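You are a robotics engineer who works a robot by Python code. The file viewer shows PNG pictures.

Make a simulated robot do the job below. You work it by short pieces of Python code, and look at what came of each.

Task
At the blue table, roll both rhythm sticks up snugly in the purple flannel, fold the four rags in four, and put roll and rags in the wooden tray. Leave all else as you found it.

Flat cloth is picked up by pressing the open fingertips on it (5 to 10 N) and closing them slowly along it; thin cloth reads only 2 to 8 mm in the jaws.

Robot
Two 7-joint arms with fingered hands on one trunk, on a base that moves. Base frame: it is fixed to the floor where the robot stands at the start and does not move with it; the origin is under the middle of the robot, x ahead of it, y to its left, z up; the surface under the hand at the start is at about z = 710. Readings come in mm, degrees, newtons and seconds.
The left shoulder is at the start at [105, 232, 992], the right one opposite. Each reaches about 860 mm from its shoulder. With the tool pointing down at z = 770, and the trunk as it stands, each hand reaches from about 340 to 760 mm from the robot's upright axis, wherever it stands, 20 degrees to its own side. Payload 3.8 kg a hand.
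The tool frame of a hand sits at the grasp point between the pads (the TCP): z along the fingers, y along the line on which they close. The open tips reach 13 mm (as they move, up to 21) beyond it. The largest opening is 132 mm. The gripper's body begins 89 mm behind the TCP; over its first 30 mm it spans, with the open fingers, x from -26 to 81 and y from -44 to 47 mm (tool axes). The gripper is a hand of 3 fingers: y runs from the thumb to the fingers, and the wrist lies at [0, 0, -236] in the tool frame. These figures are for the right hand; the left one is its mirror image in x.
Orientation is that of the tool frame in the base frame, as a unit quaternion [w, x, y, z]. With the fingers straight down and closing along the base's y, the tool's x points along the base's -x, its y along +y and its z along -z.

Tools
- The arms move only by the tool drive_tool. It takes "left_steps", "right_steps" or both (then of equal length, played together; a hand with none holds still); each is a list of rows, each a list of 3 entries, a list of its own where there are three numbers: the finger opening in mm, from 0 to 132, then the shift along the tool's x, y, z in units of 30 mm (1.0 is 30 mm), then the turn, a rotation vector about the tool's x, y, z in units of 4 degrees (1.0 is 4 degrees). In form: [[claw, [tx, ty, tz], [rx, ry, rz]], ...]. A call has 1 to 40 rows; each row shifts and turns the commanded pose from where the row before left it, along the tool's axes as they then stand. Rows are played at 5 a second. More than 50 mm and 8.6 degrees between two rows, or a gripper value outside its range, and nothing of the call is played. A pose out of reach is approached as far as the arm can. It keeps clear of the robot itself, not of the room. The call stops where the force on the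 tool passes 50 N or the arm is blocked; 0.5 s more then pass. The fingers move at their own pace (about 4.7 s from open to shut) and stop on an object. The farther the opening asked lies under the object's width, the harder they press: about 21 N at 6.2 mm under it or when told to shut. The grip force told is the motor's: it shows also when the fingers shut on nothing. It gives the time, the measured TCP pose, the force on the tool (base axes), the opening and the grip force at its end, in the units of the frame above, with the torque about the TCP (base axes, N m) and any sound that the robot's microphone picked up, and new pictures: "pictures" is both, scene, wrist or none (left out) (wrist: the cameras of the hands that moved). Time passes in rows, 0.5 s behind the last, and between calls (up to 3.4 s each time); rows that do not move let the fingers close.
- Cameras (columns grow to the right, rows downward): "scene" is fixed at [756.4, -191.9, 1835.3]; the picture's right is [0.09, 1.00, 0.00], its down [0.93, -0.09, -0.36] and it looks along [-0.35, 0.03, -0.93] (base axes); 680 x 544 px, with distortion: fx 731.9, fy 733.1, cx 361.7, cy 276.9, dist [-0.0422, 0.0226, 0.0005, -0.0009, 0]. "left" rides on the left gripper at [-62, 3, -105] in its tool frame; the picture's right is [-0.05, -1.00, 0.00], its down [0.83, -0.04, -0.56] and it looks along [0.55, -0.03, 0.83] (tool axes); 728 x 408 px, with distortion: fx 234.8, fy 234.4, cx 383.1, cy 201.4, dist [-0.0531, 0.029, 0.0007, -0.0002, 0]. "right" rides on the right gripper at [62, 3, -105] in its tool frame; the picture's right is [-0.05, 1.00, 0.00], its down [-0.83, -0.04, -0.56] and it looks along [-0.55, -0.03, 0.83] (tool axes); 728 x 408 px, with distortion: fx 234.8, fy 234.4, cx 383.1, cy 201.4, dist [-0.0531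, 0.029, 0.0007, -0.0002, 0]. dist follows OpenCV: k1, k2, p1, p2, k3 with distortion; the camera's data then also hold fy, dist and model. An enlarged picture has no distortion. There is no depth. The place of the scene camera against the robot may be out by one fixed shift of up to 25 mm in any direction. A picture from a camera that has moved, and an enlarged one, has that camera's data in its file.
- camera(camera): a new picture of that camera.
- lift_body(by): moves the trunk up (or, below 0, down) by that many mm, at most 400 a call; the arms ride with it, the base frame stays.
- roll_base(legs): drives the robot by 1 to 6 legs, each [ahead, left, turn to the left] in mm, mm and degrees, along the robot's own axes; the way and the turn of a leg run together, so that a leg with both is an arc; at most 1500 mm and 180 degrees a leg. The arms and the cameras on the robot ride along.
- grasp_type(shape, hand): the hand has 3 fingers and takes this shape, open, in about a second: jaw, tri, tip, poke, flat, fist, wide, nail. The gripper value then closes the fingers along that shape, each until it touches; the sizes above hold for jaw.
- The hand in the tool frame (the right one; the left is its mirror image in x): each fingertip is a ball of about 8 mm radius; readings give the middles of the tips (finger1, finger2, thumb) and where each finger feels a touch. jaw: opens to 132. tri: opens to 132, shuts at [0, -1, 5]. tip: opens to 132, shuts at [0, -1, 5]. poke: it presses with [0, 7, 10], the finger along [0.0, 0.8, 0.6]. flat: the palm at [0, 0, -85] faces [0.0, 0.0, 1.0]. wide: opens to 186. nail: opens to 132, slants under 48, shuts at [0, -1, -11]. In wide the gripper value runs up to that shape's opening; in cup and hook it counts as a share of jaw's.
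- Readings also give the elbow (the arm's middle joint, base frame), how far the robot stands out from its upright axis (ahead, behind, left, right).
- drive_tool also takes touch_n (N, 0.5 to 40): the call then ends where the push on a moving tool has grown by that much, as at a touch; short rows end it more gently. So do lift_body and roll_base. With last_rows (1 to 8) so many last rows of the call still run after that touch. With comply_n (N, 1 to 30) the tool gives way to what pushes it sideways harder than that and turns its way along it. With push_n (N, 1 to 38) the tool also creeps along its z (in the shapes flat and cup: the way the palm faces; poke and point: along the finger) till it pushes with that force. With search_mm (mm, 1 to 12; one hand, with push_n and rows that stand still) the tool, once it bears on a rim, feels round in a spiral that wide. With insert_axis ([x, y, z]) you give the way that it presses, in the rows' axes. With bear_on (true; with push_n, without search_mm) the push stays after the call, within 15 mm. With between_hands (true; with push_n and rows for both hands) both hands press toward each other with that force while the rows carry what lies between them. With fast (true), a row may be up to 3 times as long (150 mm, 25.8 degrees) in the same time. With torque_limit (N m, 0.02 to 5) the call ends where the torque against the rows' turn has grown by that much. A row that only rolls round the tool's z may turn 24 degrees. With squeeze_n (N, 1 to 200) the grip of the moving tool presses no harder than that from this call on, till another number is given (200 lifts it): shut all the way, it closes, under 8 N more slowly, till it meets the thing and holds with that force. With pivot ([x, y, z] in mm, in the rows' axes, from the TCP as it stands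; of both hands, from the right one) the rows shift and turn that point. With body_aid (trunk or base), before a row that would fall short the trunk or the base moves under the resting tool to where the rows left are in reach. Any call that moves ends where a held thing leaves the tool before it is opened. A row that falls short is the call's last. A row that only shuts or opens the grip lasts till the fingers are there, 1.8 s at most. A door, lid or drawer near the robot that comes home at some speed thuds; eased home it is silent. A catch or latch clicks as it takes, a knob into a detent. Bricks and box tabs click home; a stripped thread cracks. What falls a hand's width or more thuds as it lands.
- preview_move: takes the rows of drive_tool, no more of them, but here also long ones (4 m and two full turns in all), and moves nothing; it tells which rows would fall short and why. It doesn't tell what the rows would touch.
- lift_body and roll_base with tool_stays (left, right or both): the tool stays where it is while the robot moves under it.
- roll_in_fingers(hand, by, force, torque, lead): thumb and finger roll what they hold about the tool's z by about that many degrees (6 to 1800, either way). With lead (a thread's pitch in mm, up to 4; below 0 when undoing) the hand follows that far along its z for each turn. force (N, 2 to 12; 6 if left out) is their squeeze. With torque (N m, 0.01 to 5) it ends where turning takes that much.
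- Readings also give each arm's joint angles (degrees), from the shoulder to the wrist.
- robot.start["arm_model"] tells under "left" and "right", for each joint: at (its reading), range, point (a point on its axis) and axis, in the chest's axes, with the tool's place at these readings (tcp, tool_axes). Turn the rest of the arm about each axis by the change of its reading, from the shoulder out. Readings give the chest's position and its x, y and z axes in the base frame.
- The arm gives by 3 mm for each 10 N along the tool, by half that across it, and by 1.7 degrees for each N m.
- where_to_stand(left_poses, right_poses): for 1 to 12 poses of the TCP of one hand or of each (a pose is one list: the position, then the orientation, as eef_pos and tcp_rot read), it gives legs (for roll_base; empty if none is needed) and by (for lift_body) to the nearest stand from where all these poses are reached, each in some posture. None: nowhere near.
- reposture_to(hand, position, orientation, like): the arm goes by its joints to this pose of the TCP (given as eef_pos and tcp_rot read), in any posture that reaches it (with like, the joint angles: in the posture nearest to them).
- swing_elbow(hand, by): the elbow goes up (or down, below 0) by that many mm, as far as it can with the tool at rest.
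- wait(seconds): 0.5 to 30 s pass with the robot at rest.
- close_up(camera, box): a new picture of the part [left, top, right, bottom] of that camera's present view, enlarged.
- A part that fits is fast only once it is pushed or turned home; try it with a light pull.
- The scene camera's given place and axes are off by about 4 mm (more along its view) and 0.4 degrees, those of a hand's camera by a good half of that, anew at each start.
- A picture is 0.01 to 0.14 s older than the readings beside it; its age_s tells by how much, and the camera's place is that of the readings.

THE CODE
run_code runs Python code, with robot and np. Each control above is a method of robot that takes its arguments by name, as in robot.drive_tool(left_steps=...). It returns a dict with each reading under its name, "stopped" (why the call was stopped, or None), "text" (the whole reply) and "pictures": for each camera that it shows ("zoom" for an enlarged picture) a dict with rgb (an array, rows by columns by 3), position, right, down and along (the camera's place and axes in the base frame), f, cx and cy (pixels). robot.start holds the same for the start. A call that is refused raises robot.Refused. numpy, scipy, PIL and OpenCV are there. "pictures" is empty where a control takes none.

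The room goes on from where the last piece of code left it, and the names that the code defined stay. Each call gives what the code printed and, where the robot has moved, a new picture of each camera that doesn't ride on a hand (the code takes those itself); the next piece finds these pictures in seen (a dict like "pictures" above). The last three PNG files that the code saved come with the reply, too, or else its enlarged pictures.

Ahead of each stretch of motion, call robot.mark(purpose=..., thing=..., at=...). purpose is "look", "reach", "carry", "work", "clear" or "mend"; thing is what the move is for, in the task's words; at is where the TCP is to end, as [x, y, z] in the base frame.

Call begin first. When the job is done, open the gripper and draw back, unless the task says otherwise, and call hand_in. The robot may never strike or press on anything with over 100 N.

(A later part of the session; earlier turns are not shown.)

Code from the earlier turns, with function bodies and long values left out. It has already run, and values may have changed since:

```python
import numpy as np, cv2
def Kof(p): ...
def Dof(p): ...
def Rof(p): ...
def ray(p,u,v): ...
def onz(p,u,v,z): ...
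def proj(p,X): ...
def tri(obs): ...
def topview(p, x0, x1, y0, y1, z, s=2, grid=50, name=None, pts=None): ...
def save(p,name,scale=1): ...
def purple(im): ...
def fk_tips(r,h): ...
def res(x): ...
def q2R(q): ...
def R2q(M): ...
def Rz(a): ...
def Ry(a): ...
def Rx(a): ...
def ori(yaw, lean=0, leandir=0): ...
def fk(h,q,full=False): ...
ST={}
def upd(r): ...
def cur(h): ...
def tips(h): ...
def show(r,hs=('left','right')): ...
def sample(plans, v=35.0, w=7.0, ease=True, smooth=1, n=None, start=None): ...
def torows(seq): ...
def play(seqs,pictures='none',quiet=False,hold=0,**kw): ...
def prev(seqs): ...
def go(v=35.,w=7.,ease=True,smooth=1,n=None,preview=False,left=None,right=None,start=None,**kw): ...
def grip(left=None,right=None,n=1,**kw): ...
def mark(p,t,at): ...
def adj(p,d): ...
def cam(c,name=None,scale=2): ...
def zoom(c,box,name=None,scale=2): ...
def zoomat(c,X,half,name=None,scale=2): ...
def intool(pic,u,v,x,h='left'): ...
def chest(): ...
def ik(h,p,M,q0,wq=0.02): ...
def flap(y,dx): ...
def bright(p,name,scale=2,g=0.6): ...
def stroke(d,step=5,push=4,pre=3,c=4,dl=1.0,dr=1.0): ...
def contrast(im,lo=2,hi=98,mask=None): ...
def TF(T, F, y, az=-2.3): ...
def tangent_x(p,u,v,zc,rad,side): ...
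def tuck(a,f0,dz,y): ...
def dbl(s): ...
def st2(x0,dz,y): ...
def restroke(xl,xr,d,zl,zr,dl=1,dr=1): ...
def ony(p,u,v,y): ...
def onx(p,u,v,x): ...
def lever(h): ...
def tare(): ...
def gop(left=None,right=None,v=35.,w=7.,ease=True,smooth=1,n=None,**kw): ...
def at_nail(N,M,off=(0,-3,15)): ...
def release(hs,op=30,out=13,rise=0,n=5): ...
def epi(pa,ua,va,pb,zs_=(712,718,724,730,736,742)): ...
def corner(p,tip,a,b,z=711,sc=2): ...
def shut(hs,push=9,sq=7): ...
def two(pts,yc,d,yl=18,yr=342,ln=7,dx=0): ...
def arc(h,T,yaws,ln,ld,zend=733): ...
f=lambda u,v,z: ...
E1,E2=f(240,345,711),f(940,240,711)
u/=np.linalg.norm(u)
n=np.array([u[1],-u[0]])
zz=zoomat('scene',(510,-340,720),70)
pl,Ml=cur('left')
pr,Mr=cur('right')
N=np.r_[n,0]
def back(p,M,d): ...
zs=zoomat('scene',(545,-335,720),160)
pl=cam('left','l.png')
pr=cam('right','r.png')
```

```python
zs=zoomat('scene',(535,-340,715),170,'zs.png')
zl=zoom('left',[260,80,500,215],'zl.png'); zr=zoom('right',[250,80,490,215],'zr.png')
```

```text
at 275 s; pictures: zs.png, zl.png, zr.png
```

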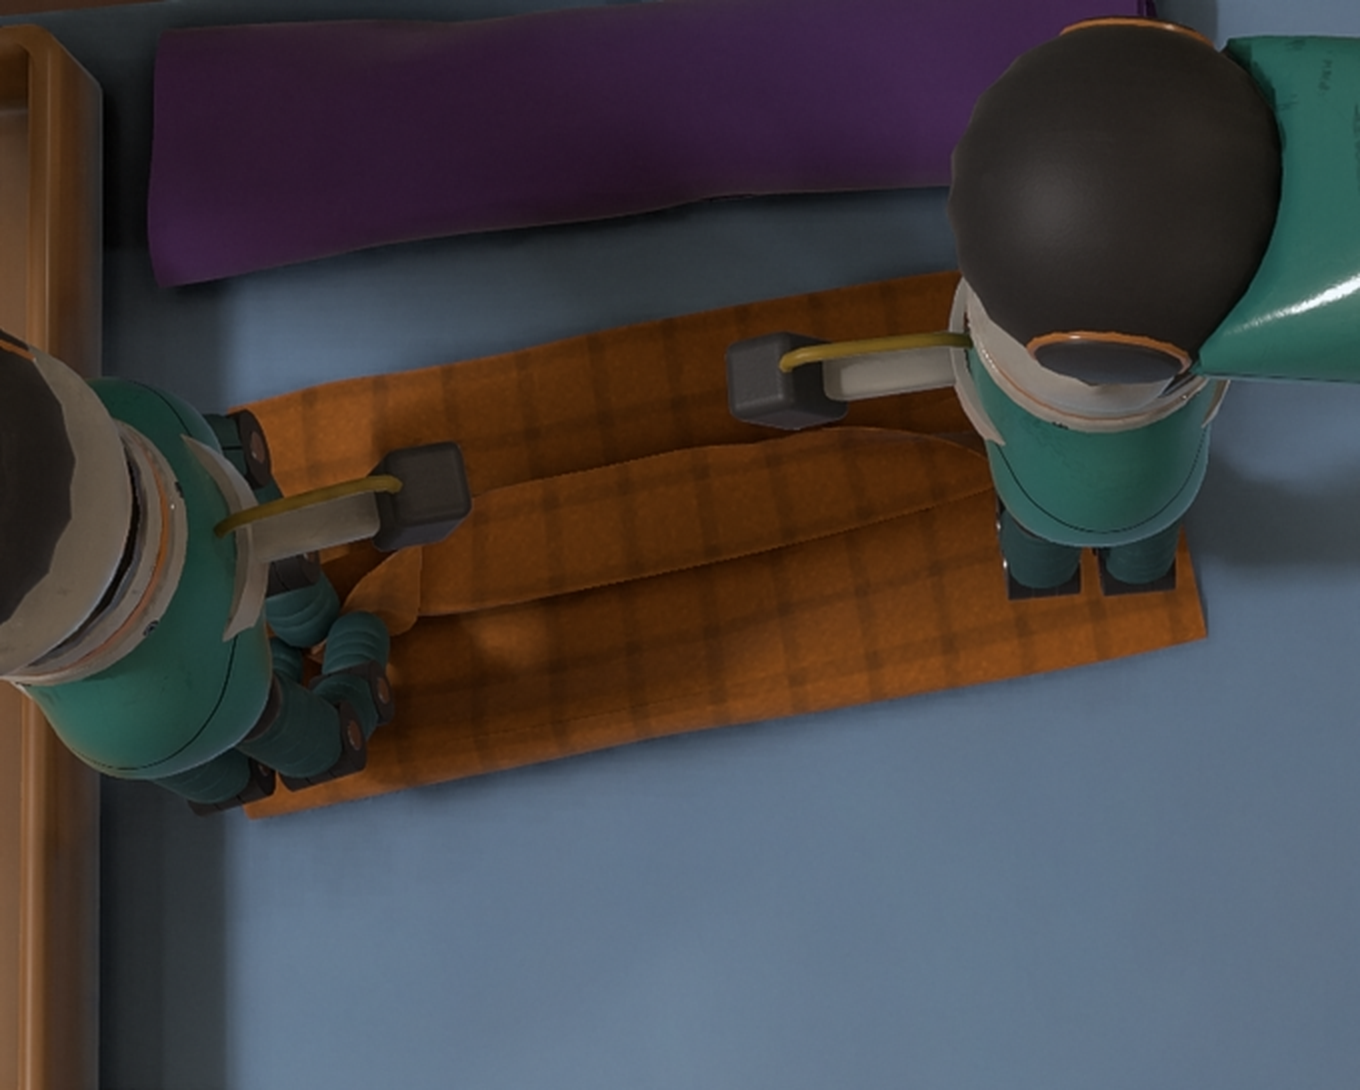

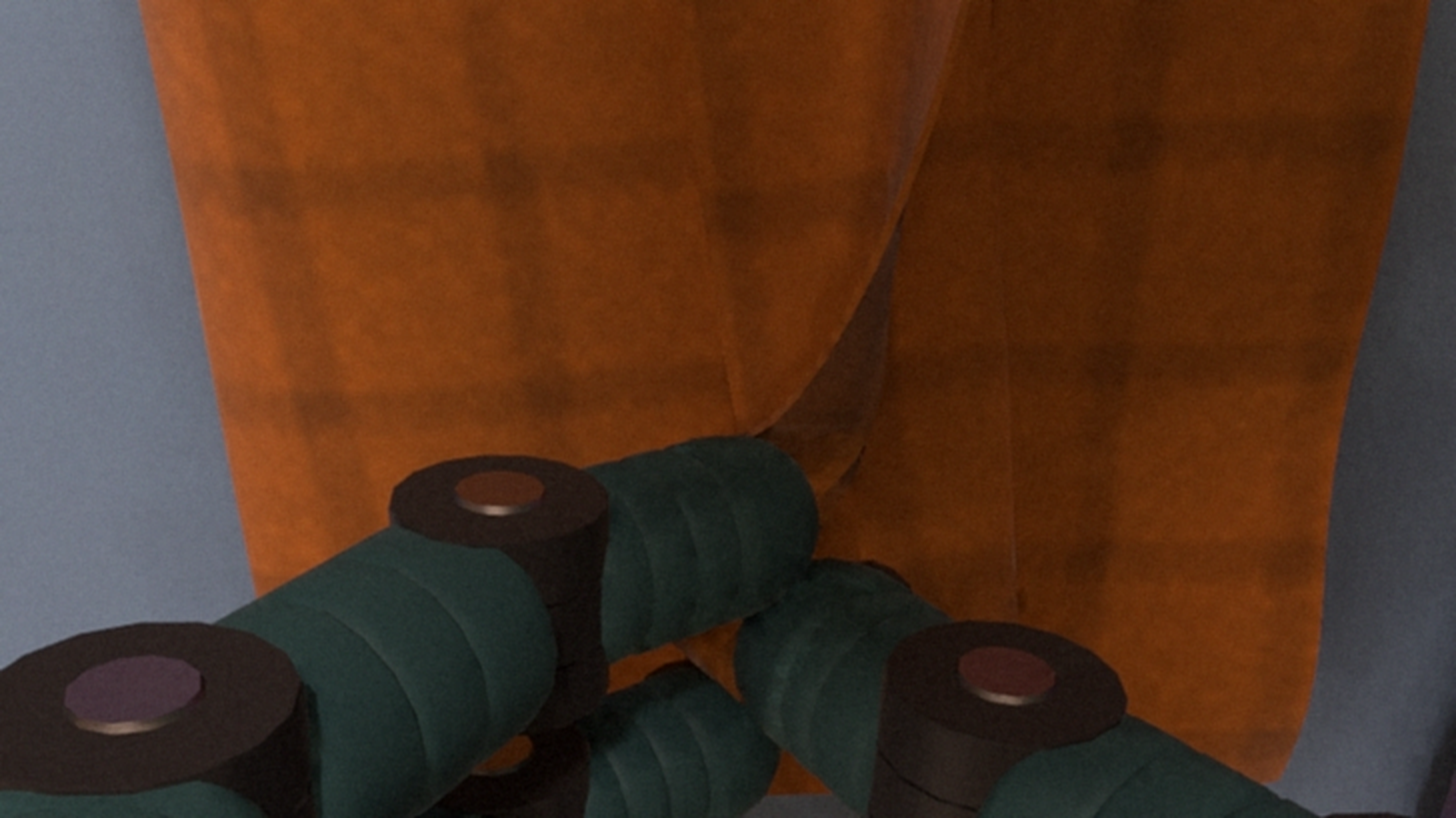

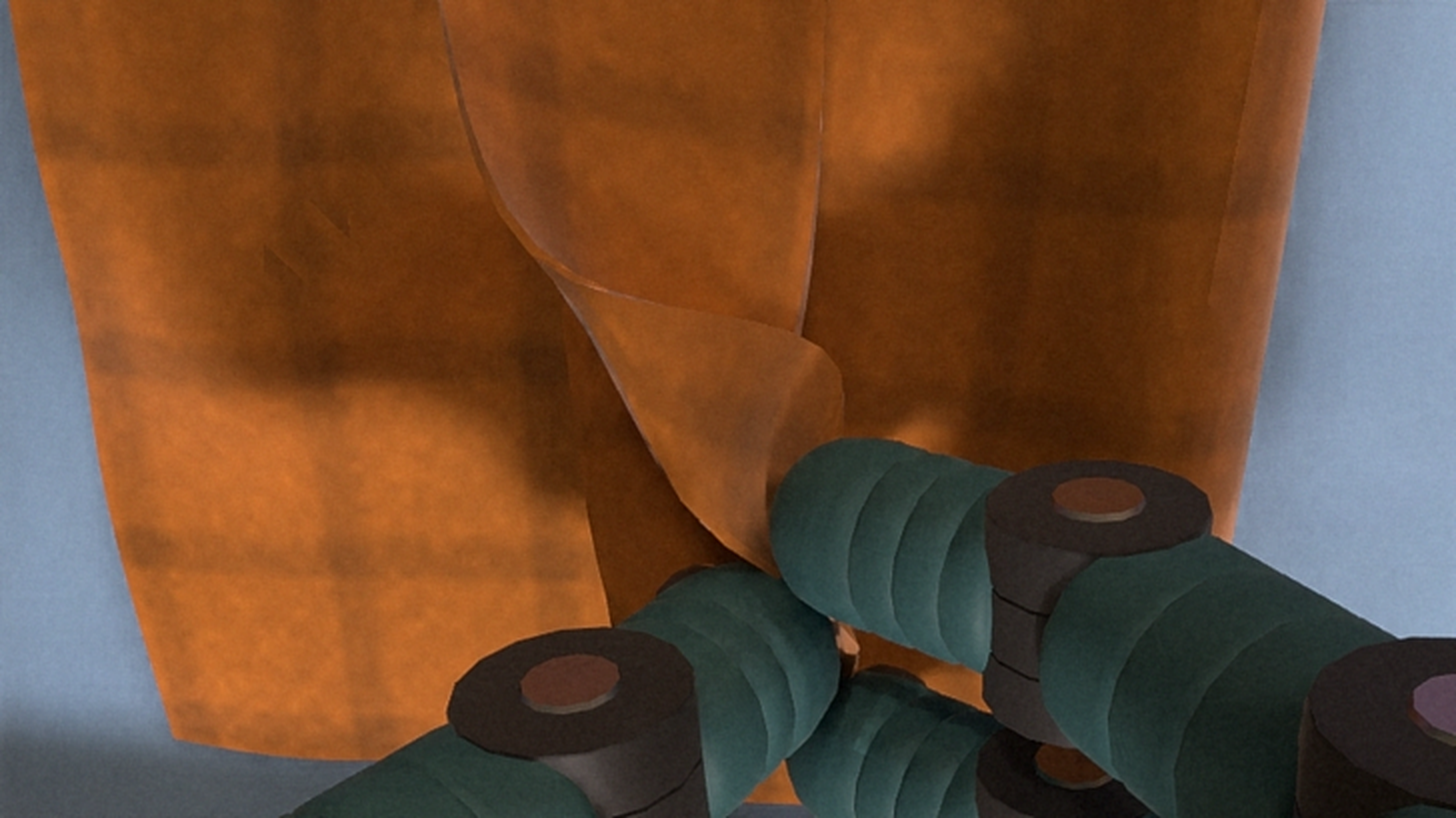

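```python
pL,ML=cur('left'); pR,MR=cur('right')
mark('clear','orange rag',(pL[0]-32,pL[1],pL[2]))
n=7
s={'left':[(pL+np.array([-32,3,0])*k/n,ML,24) for k in range(n+1)],
   'right':[(pR+np.array([-42,-4,0])*k/n,MR,24) for k in range(n+1)]}
r=play(s)
zs=zoomat('scene',(535,-340,715),170,'zs.png'); pl=cam('left','l.png'); pr=cam('right','r.png')
```

```text
t 277.2 stopped: None
  left [ 490.2 -240.7  732.4] yaw 0.3 z [ 0.   -0.12 -0.99] F [0.2, -0.7, -0.1] gap 23.5 gf 0.1 q [118, 43, -78, 124, -94, 80, -73]
  right [ 514.6 -446.9  733.5] yaw 8.4 z [-0.    0.12 -0.99] F [0.0, -0.6, 0.1] gap 23.3 gf 0.0 q [104, 92, -74, 136, -87, 72, -120]
  | left joints allow a turn about the tool's z of: [100.0, -250.0]
  | right joints allow a turn about the tool's z of: [290.0, -50.0]
at 277 s; pictures: scene, zs.png, l.png, r.png
```

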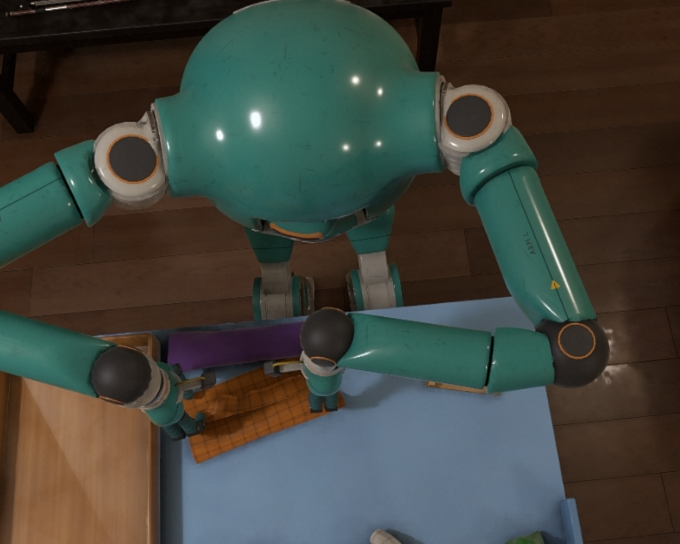

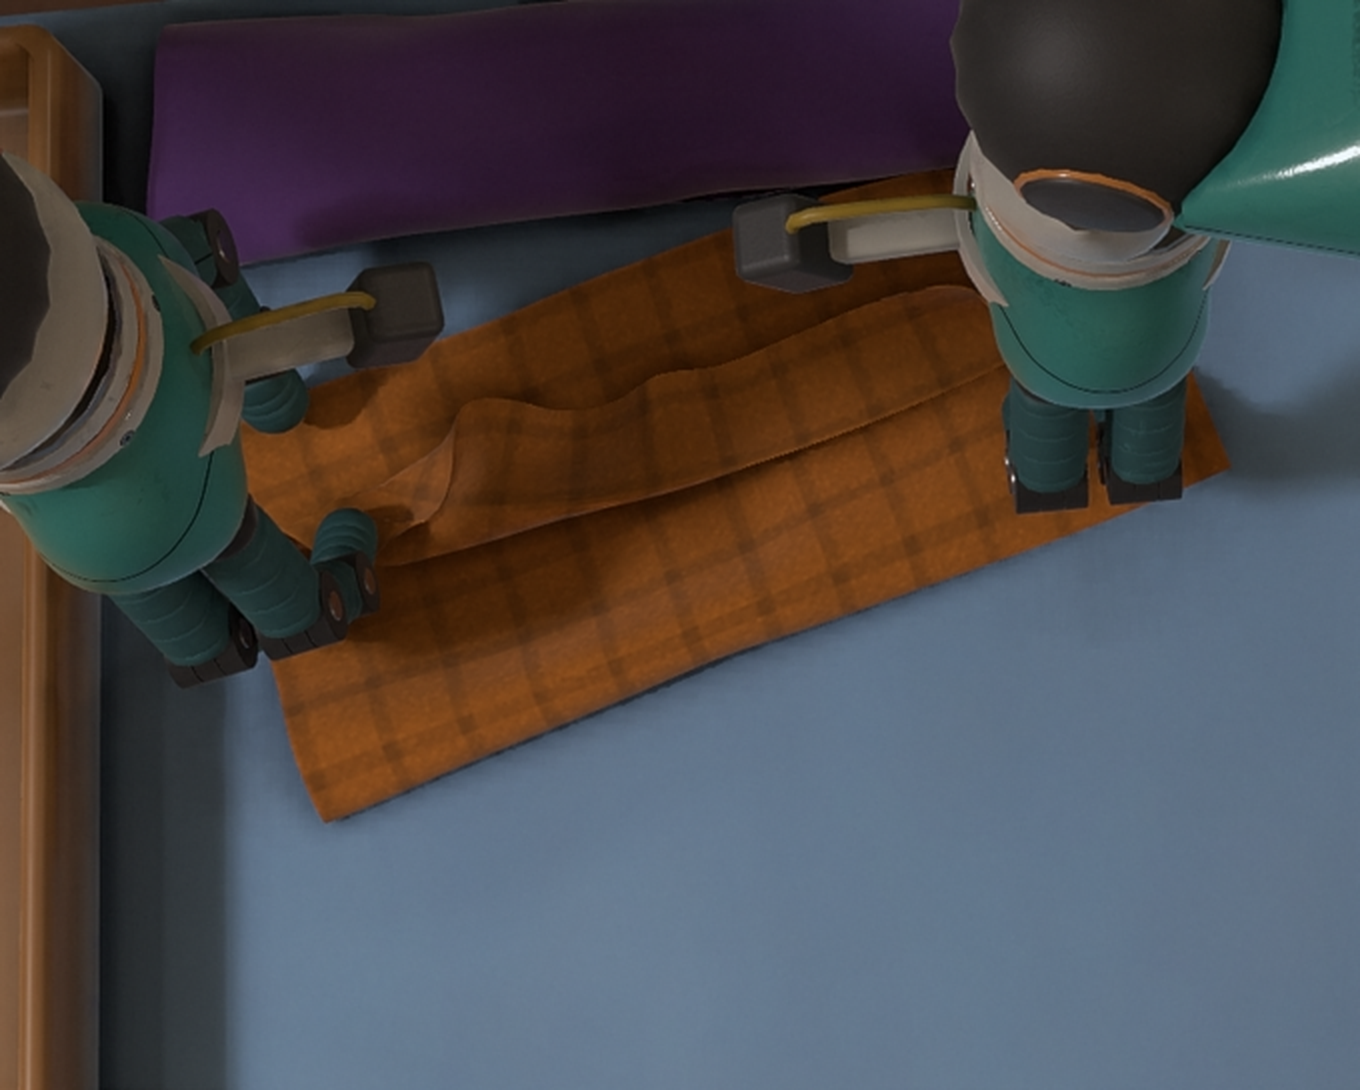

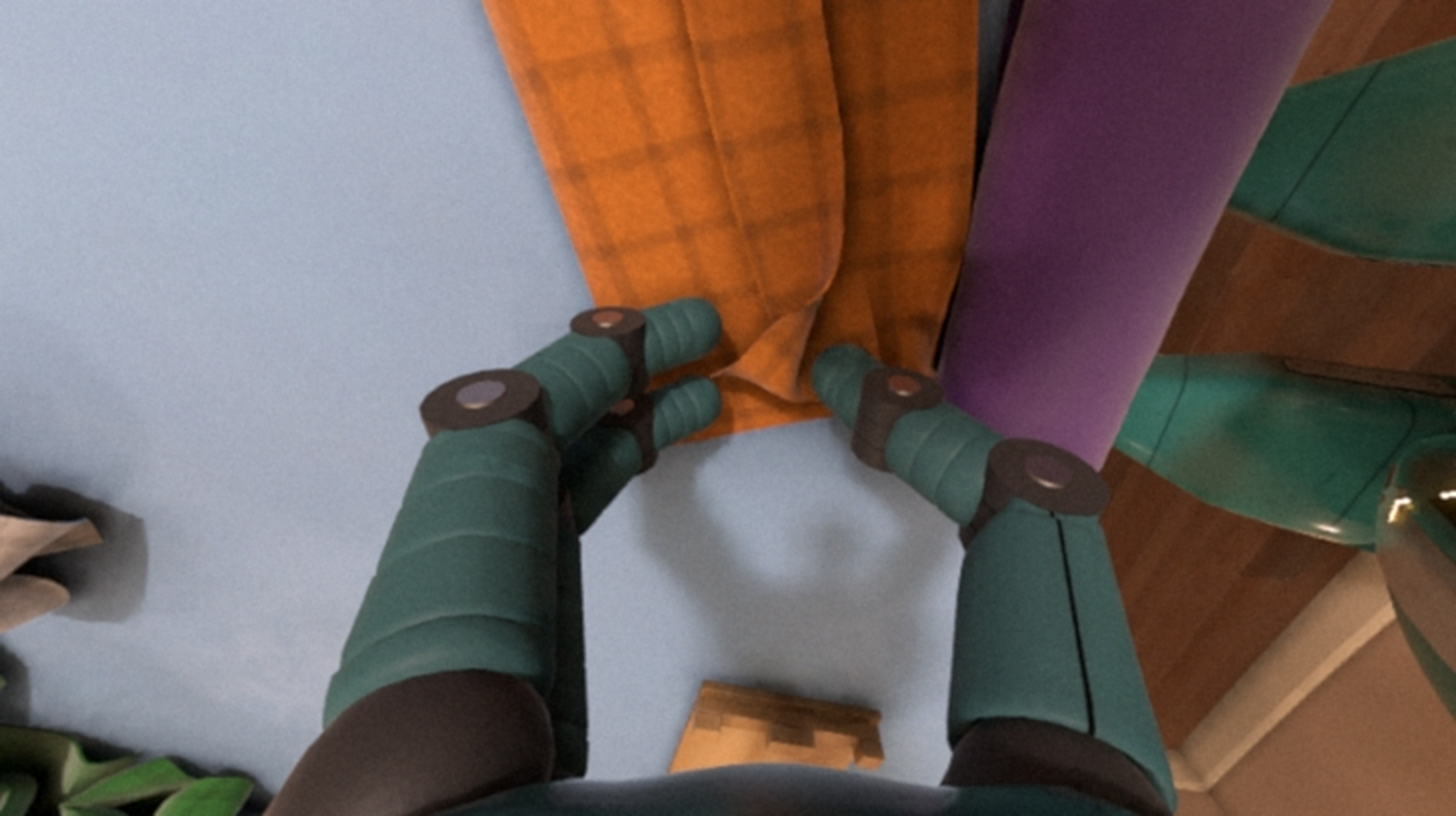

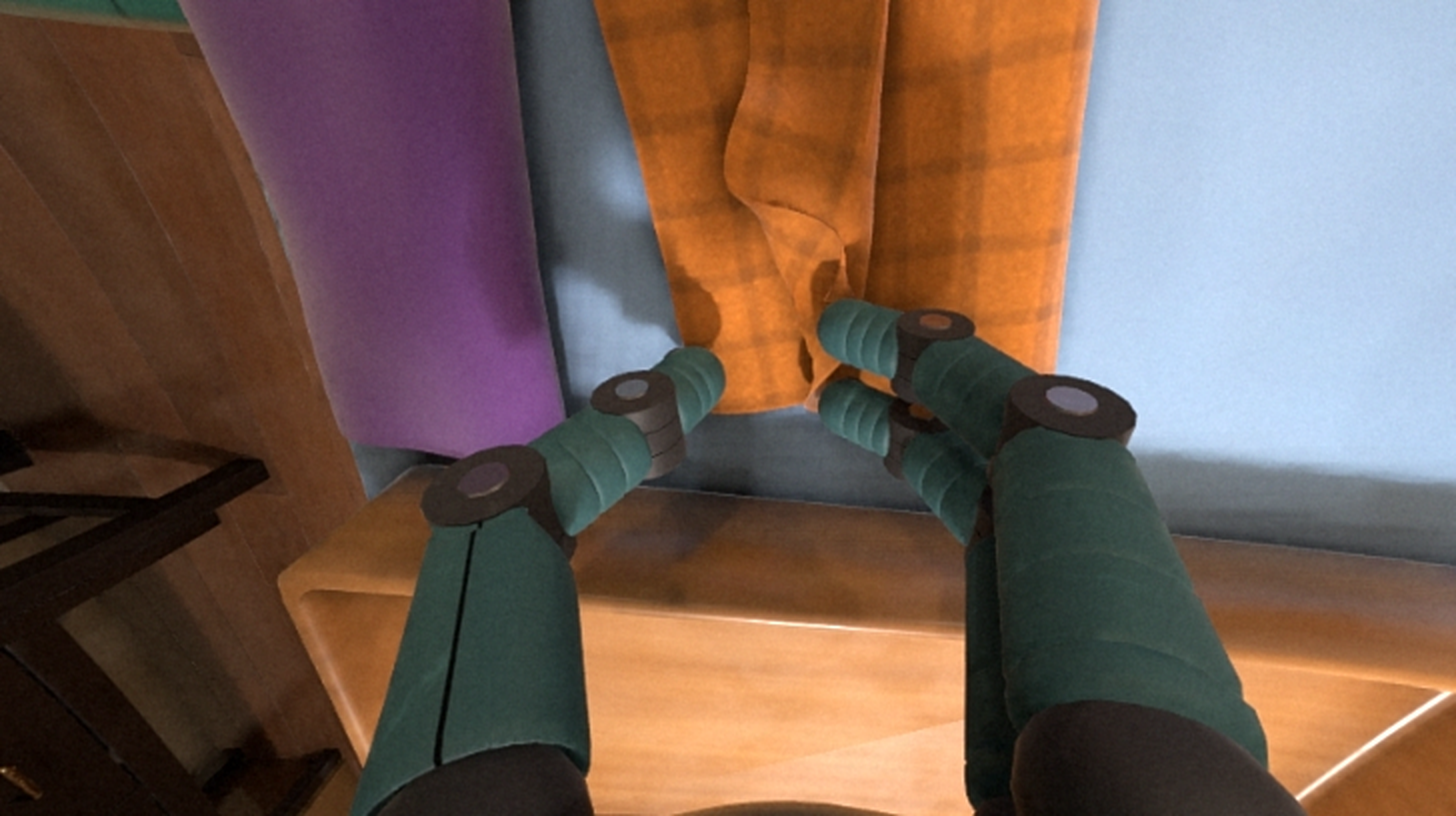

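```python
zl=zoom('left',[310,120,480,215]); bright(zl,'zl.png',2,0.75); zr=zoom('right',[320,100,520,212]); bright(zr,'zr.png',2,0.85)
zs=zoomat('scene',(530,-420,718),70); bright(zs,'zs.png',2,0.6)
for h in('left','right'): print(tips(h).round(1))
print(ST['text'])
```

```text
[[ 510.5 -253.4  729.3]
 [ 510.3 -230.   726.1]
 [ 469.5 -241.1  729. ]]
[[ 530.9 -432.1  730.6]
 [ 536.6 -454.6  727.1]
 [ 494.2 -450.   729.2]]
time: 277.2
left_eef_pos: [490.2, -240.7, 732.4]
left_tcp_rot: [0.043, 0.704, 0.708, -0.04]
left_force: [0.2, -0.7, -0.1]
left_ft_torque: [0.1, 0.01, 0.0]
left_finger_gap: 23.5
left_gripper_force: 0.1
left_shape: jaw
left_fingertips: [[-12.4, 20.2, 4.7], [11.3, 20.1, 5.1], [0.1, -20.7, 3.3]]
left_joint angles: [117.5, 43.4, -77.9, 123.7, -94.4, 80.4, -73.3]
left_elbow: [544.0, 80.1, 984.8]
right_eef_pos: [514.6, -446.9, 733.5]
right_tcp_rot: [-0.041, 0.652, 0.756, 0.046]
right_force: [0.0, -0.6, 0.1]
right_ft_torque: [0.09, 0.01, 0.01]
right_finger_gap: 23.3
right_gripper_force: 0.0
right_shape: jaw
right_fingertips: [[11.8, 18.2, 4.7], [-11.6, 20.5, 5.4], [-0.6, -20.7, 3.9]]
right_joint angles: [103.9, 92.2, -74.0, 136.0, -86.8, 72.0, -119.8]
right_elbow: [384.1, -737.9, 1027.0]
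left joints allow a turn about the tool's z of: [100.0, -250.0]
right joints allow a turn about the tool's z of: [290.0, -50.0]
trunk travel left (down, up): [-280.0, 202.0]
robot x, y, heading: [121.5, -224.0, 0.3]
stands out: [480.0, 290.0, 360.0, 580.0]
chest position: [180.6, -223.0, 984.9]
chest axes: [[0.8332, 0.0015, -0.553], [-0.0019, 1.0, 0.0], [0.553, 0.0011, 0.8332]]
at 277 s; pictures: zl.png, zr.png, zs.png
```

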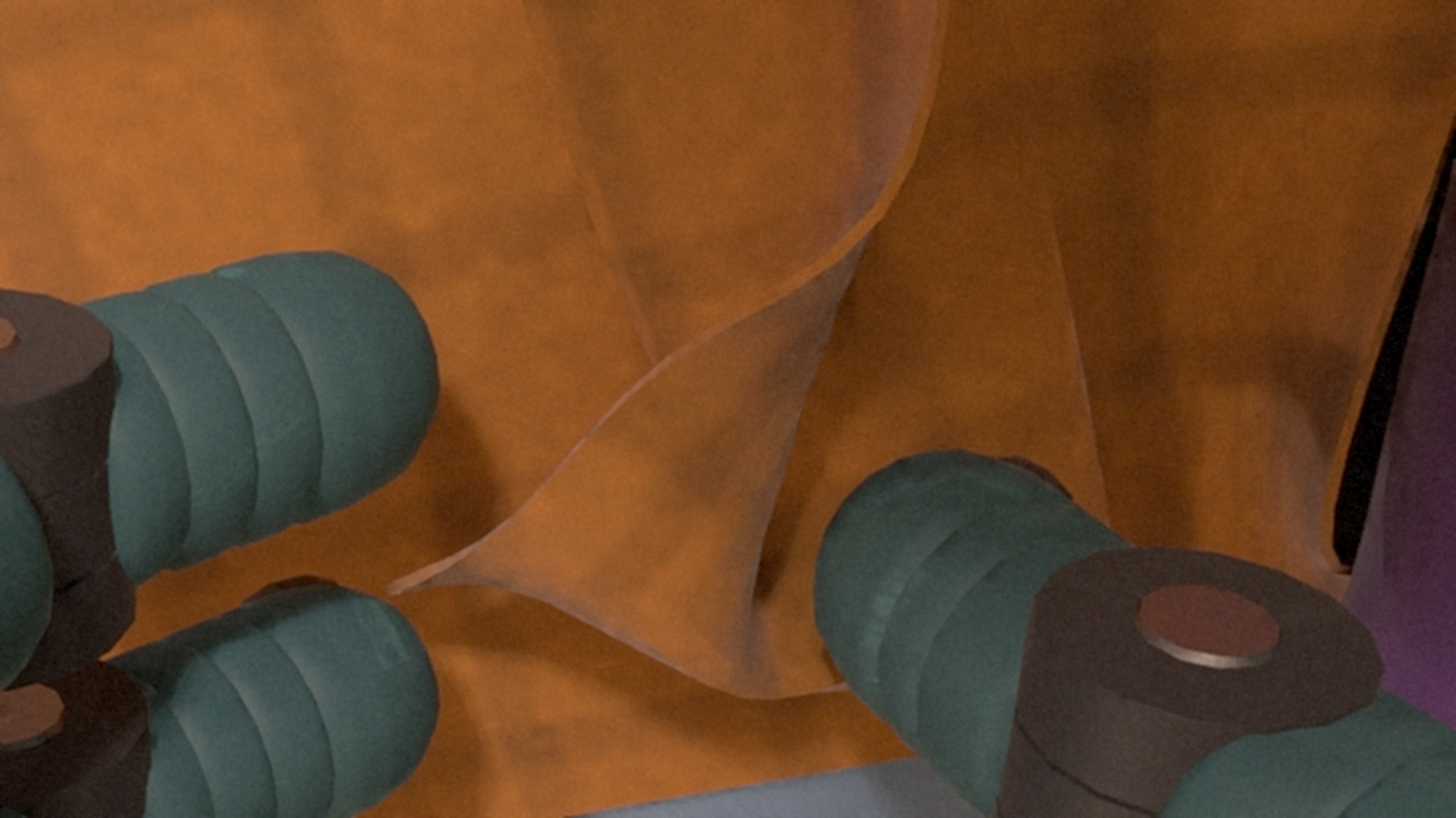

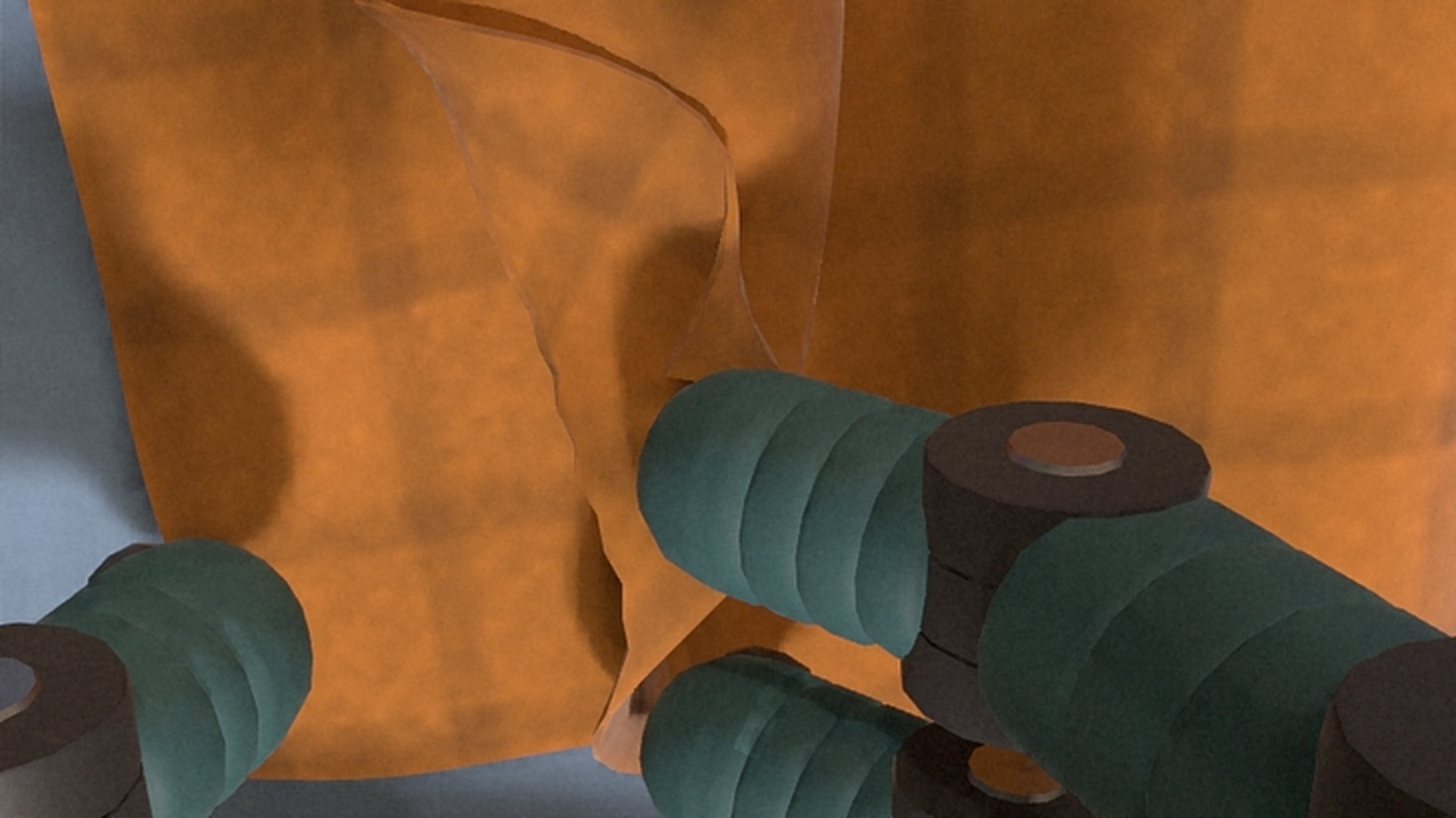

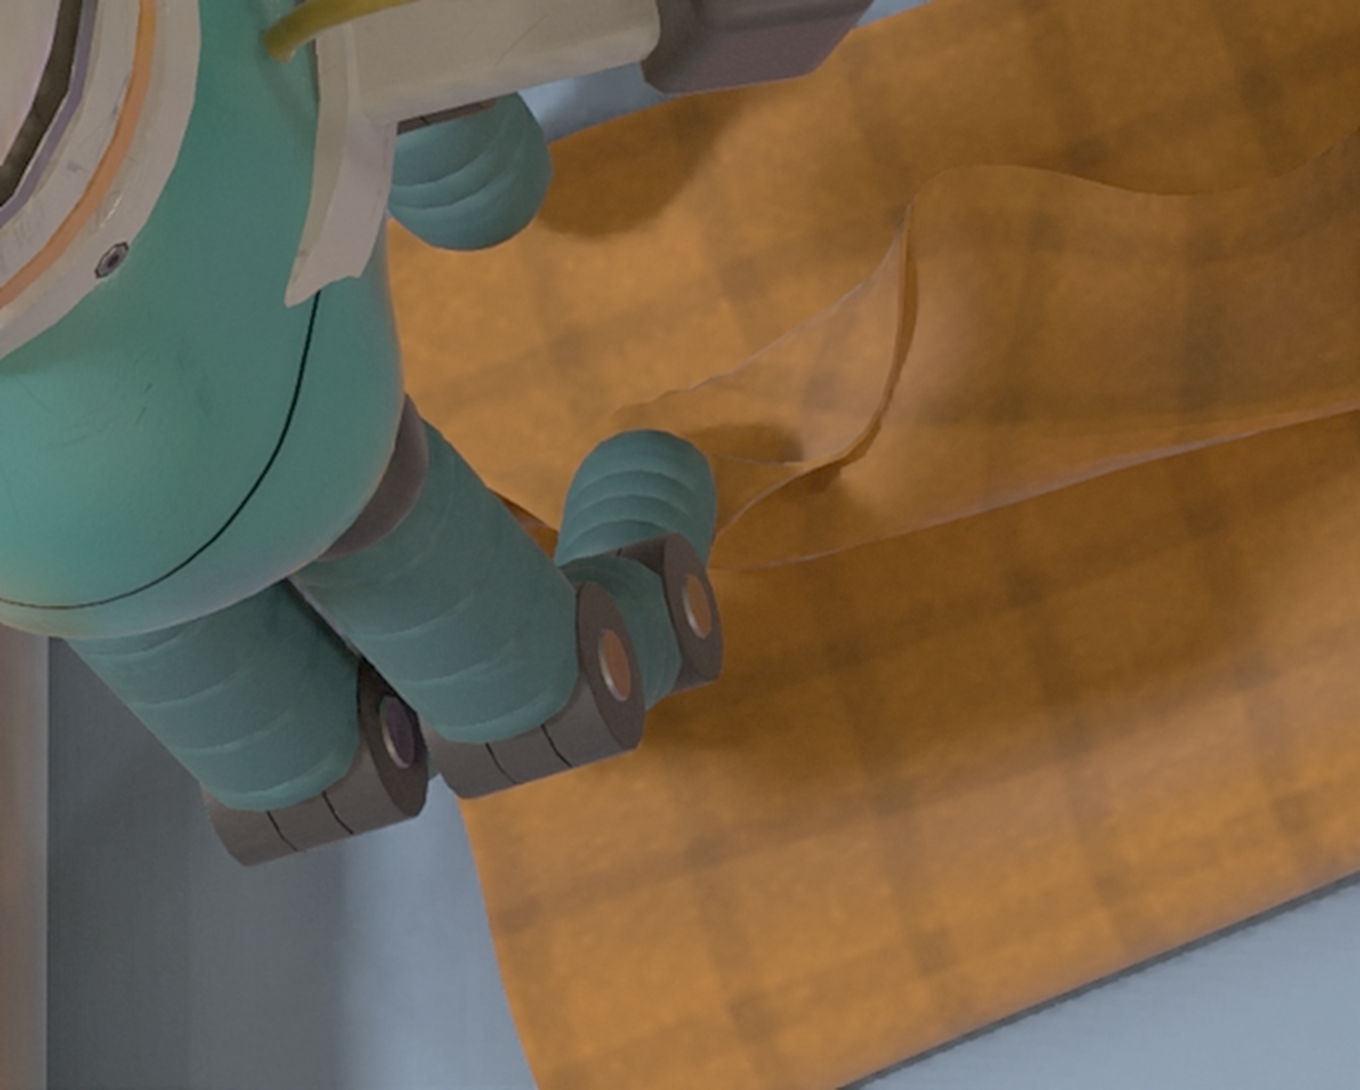

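```python
for nm,px in dict(tip=(390,590),sideb=(750,695),base=(760,600),edge1=(660,360),edge2=(870,230),crestN=(1100,500),lowcorner=(1340,570),lowside=(700,790)).items():
    print(nm,[onz(zl,px[0]/2,px[1]/2,z).round(0).tolist() for z in (712,720,728)])
print()
for nm,px in dict(e0=(440,0),e1=(700,110),e2=(740,290),e3=(780,370),t=(670,380),loop=(600,750),s=(725,595),c1=(550,370),crestF=(810,350),lowc=(165,560),lowside=(400,775)).items():
    print(nm,[onz(zr,px[0]/2,px[1]/2,z).round(0).tolist() for z in (712,720,728)])
print()
for nm,px in dict(e0=(910,200),e1=(900,350),e2=(830,470),e3=(720,540),crestF=(1000,515),n=(620,410)).items():
    print(nm,[onz(zs,px[0]/2,px[1]/2,z).round(0).tolist() for z in (712,720,728)])
```

```text
tip [[507.0, -232.0, 712.0], [507.0, -235.0, 720.0], [506.0, -239.0, 728.0]]
sideb [[481.0, -225.0, 712.0], [481.0, -229.0, 720.0], [482.0, -233.0, 728.0]]
base [[481.0, -233.0, 712.0], [481.0, -236.0, 720.0], [482.0, -240.0, 728.0]]
edge1 [[489.0, -250.0, 712.0], [489.0, -253.0, 720.0], [490.0, -255.0, 728.0]]
edge2 [[476.0, -260.0, 712.0], [477.0, -262.0, 720.0], [478.0, -263.0, 728.0]]
crestN [[457.0, -242.0, 712.0], [460.0, -245.0, 720.0], [462.0, -248.0, 728.0]]
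lowcorner [[439.0, -237.0, 712.0], [442.0, -240.0, 720.0], [446.0, -244.0, 728.0]]
lowside [[484.0, -217.0, 712.0], [484.0, -221.0, 720.0], [485.0, -226.0, 728.0]]

e0 [[509.0, -405.0, 712.0], [509.0, -404.0, 720.0], [509.0, -404.0, 728.0]]
e1 [[529.0, -410.0, 712.0], [528.0, -410.0, 720.0], [527.0, -409.0, 728.0]]
e2 [[535.0, -423.0, 712.0], [533.0, -422.0, 720.0], [531.0, -420.0, 728.0]]
e3 [[539.0, -429.0, 712.0], [537.0, -427.0, 720.0], [535.0, -425.0, 728.0]]
t [[530.0, -431.0, 712.0], [529.0, -429.0, 720.0], [528.0, -427.0, 728.0]]
loop [[529.0, -464.0, 712.0], [528.0, -460.0, 720.0], [527.0, -456.0, 728.0]]
s [[538.0, -449.0, 712.0], [536.0, -445.0, 720.0], [534.0, -442.0, 728.0]]
c1 [[521.0, -431.0, 712.0], [520.0, -429.0, 720.0], [519.0, -427.0, 728.0]]
crestF [[541.0, -427.0, 712.0], [539.0, -426.0, 720.0], [537.0, -424.0, 728.0]]
lowc [[490.0, -450.0, 712.0], [491.0, -447.0, 720.0], [493.0, -443.0, 728.0]]
lowside [[512.0, -468.0, 712.0], [511.0, -464.0, 720.0], [511.0, -460.0, 728.0]]

e0 [[494.0, -397.0, 712.0], [496.0, -395.0, 720.0], [498.0, -394.0, 728.0]]
e1 [[510.0, -398.0, 712.0], [511.0, -397.0, 720.0], [513.0, -395.0, 728.0]]
e2 [[522.0, -406.0, 712.0], [523.0, -405.0, 720.0], [525.0, -403.0, 728.0]]
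e3 [[528.0, -418.0, 712.0], [529.0, -416.0, 720.0], [531.0, -415.0, 728.0]]
crestF [[528.0, -389.0, 712.0], [530.0, -387.0, 720.0], [531.0, -386.0, 728.0]]
n [[513.0, -428.0, 712.0], [515.0, -426.0, 720.0], [516.0, -425.0, 728.0]]
at 277 s; pictures: none, as the robot has not moved
```

```python
zr0=zr; zl0=zl
mark('mend','orange rag',(524,-440,733))
r=gop(left=[((491.5,-242,732),ori(0,1,270),24,6)],right=[((524,-440,734),ori(376,0.5,90),26,6)],n=4)
zl=zoom('left',[310,120,480,215]); bright(zl,'zl.png',2,0.75); zr=zoom('right',[300,100,500,212]); bright(zr,'zr.png',2,0.85)
zs=zoomat('scene',(530,-420,718),70); bright(zs,'zs.png',2,0.6)
for h in('left','right'): print(tips(h).round(1))
```

```text
t 278.3 stopped: None
  left [ 491.2 -242.6  732.1] yaw -0.3 z [ 0.   -0.02 -1.  ] F [0.0, -0.8, -0.1] gap 23.6 gf 0.1 q [120, 39, -79, 120, -92, 85, -73]
  right [ 524.2 -439.6  734.5] yaw 15.6 z [ 0.    0.01 -1.  ] F [-0.2, -0.5, 0.1] gap 25.2 gf 0.1 q [110, 86, -77, 134, -89, 79, -121]
  | left joints allow a turn about the tool's z of: [90.0, -240.0]
  | right joints allow a turn about the tool's z of: [290.0, -50.0]
[[ 511.3 -255.2  727.7]
 [ 511.4 -231.5  726.8]
 [ 470.5 -242.4  728.7]]
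[[ 541.  -423.1  729.7]
 [ 547.5 -445.7  728.3]
 [ 503.5 -445.6  730.7]]
at 278 s; pictures: scene, zl.png, zr.png, zs.png
```

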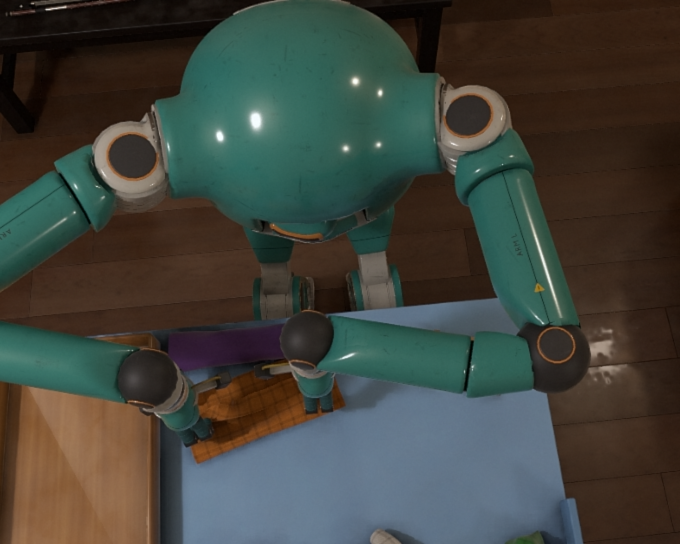

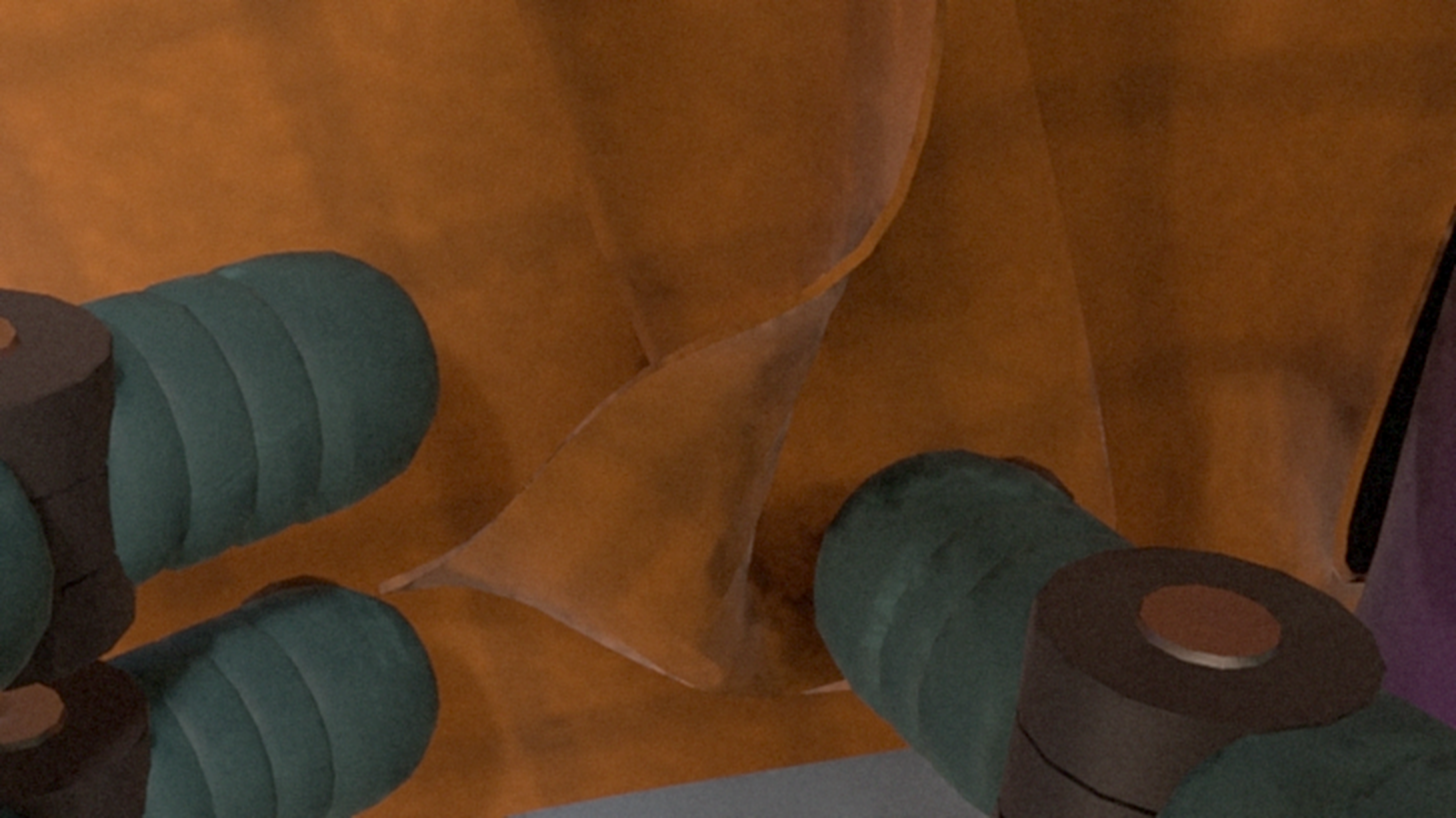

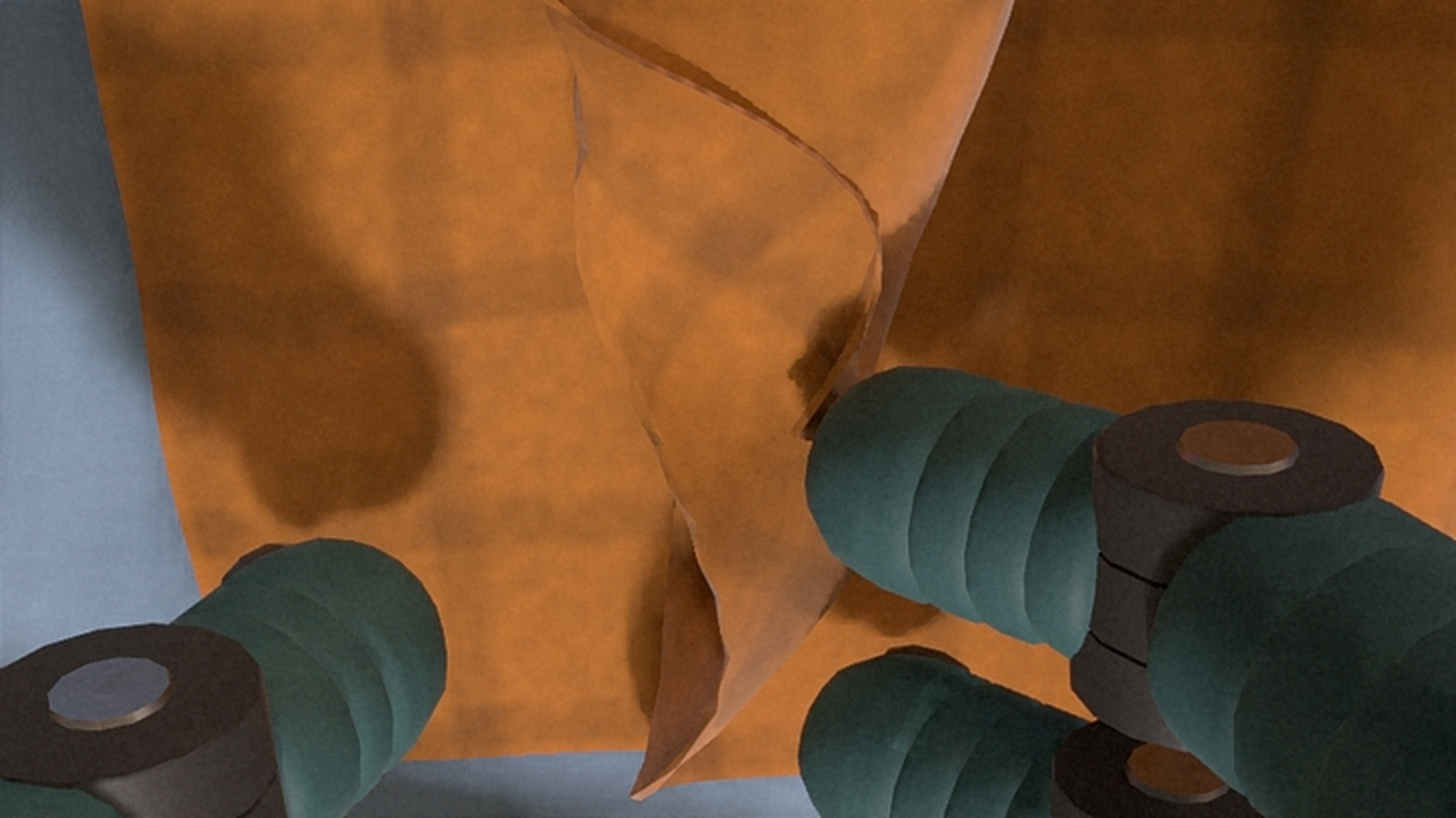

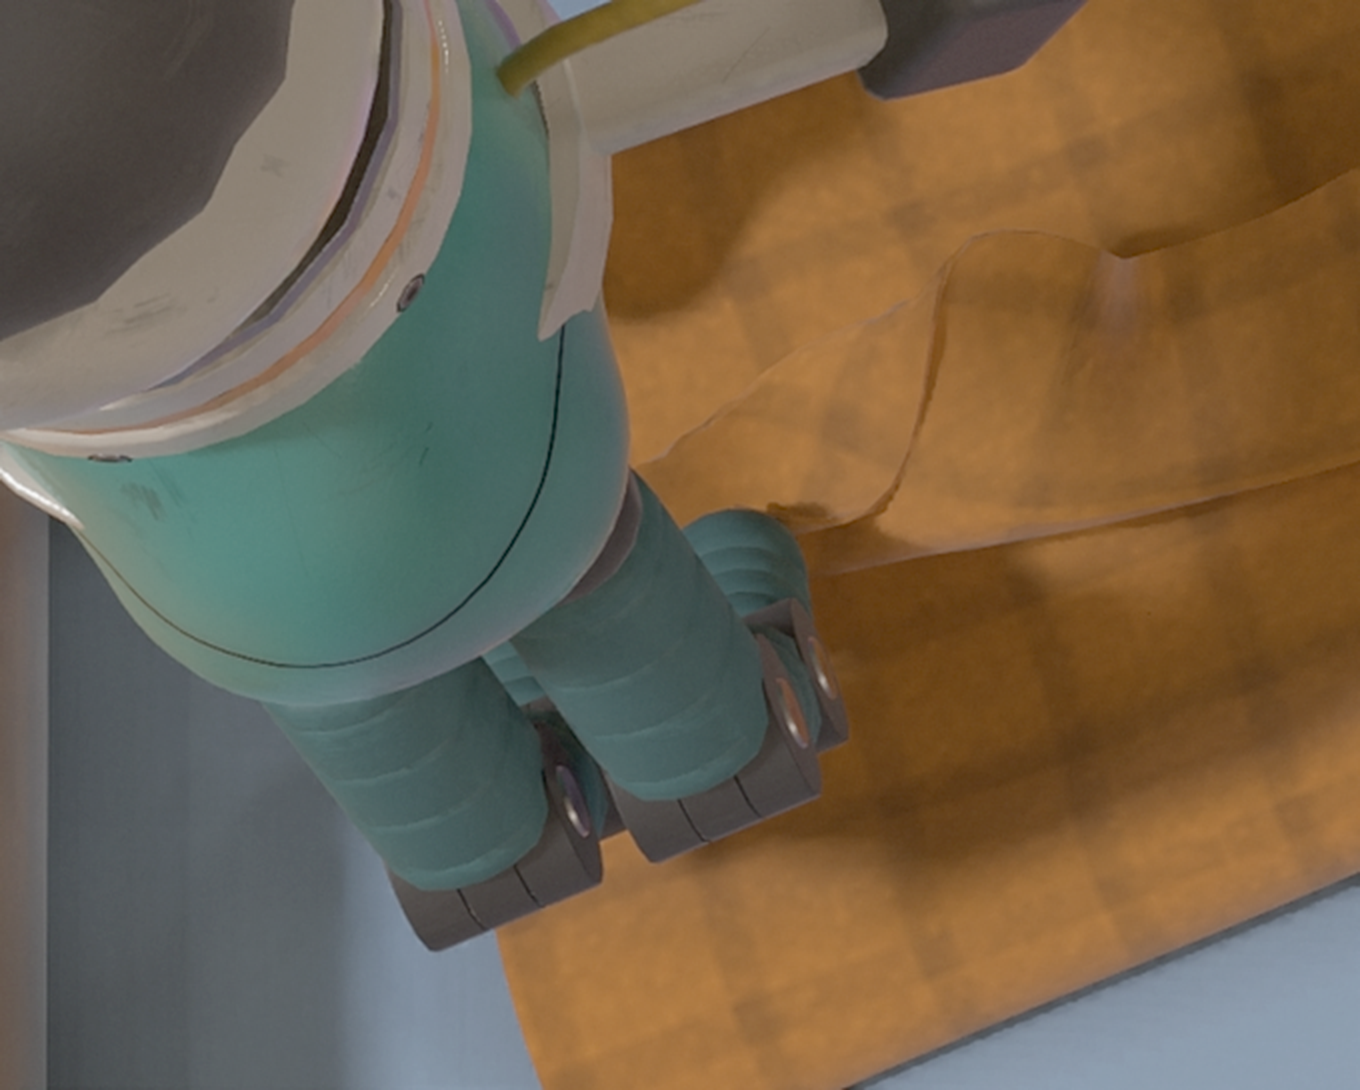

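```python
pL,ML=cur('left'); pR,MR=cur('right')
mark('mend','orange rag',(523,-443,731))
r=gop(left=[(pL+np.array([0,2,-2.5]),ML,24,6)],right=[(pR+np.array([-1,-4,-3]),MR,25,6)],n=1)
r=grip(left=0,right=0,n=2,squeeze_n=7)
zl=zoom('left',[310,120,480,215]); bright(zl,'zl.png',2,0.75); zr=zoom('right',[300,100,500,212]); bright(zr,'zr.png',2,0.85)
zs=zoomat('scene',(535,-340,715),170); bright(zs,'zs.png',2,0.7)
for h in('left','right'): print(tips(h).round(1))
```

```text
t 278.8 stopped: None
  left [ 491.2 -240.5  729.9] yaw -0.3 z [ 0.   -0.02 -1.  ] F [0.0, -0.7, 0.0] gap 23.6 gf 0.1 q [120, 40, -80, 120, -92, 85, -73]
  right [ 522.9 -444.   731.4] yaw 15.5 z [ 0.01  0.01 -1.  ] F [-0.1, -0.4, 0.5] gap 24.5 gf 0.1 q [109, 86, -77, 135, -90, 79, -121]
  | left joints allow a turn about the tool's z of: [90.0, -240.0]
  | right joints allow a turn about the tool's z of: [290.0, -50.0]
t 280.7 stopped: None
  left [ 491.3 -240.6  730.1] yaw -0.3 z [ 0.   -0.02 -1.  ] F [0.0, -0.8, 0.5] gap 0.0 gf 7.2 q [120, 40, -79, 120, -92, 85, -73]
  right [ 522.8 -443.7  731.5] yaw 15.5 z [ 0.01  0.01 -1.  ] F [-0.1, -0.4, 0.5] gap 0.0 gf 6.7 q [109, 86, -77, 135, -90, 79, -121]
  | left_mean force: [-0.11, -0.69, 0.19]
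  | right_mean force: [-0.05, -0.27, 0.39]
  | left joints allow a turn about the tool's z of: [90.0, -240.0]
  | right joints allow a turn about the tool's z of: [290.0, -50.0]
[[ 496.9 -253.   723.7]
 [ 496.3 -228.5  723.3]
 [ 484.6 -240.3  725. ]]
[[ 526.  -430.   726.4]
 [ 534.  -452.4  724.1]
 [ 514.  -446.6  726.3]]
at 281 s; pictures: scene, zl.png, zr.png, zs.png
```

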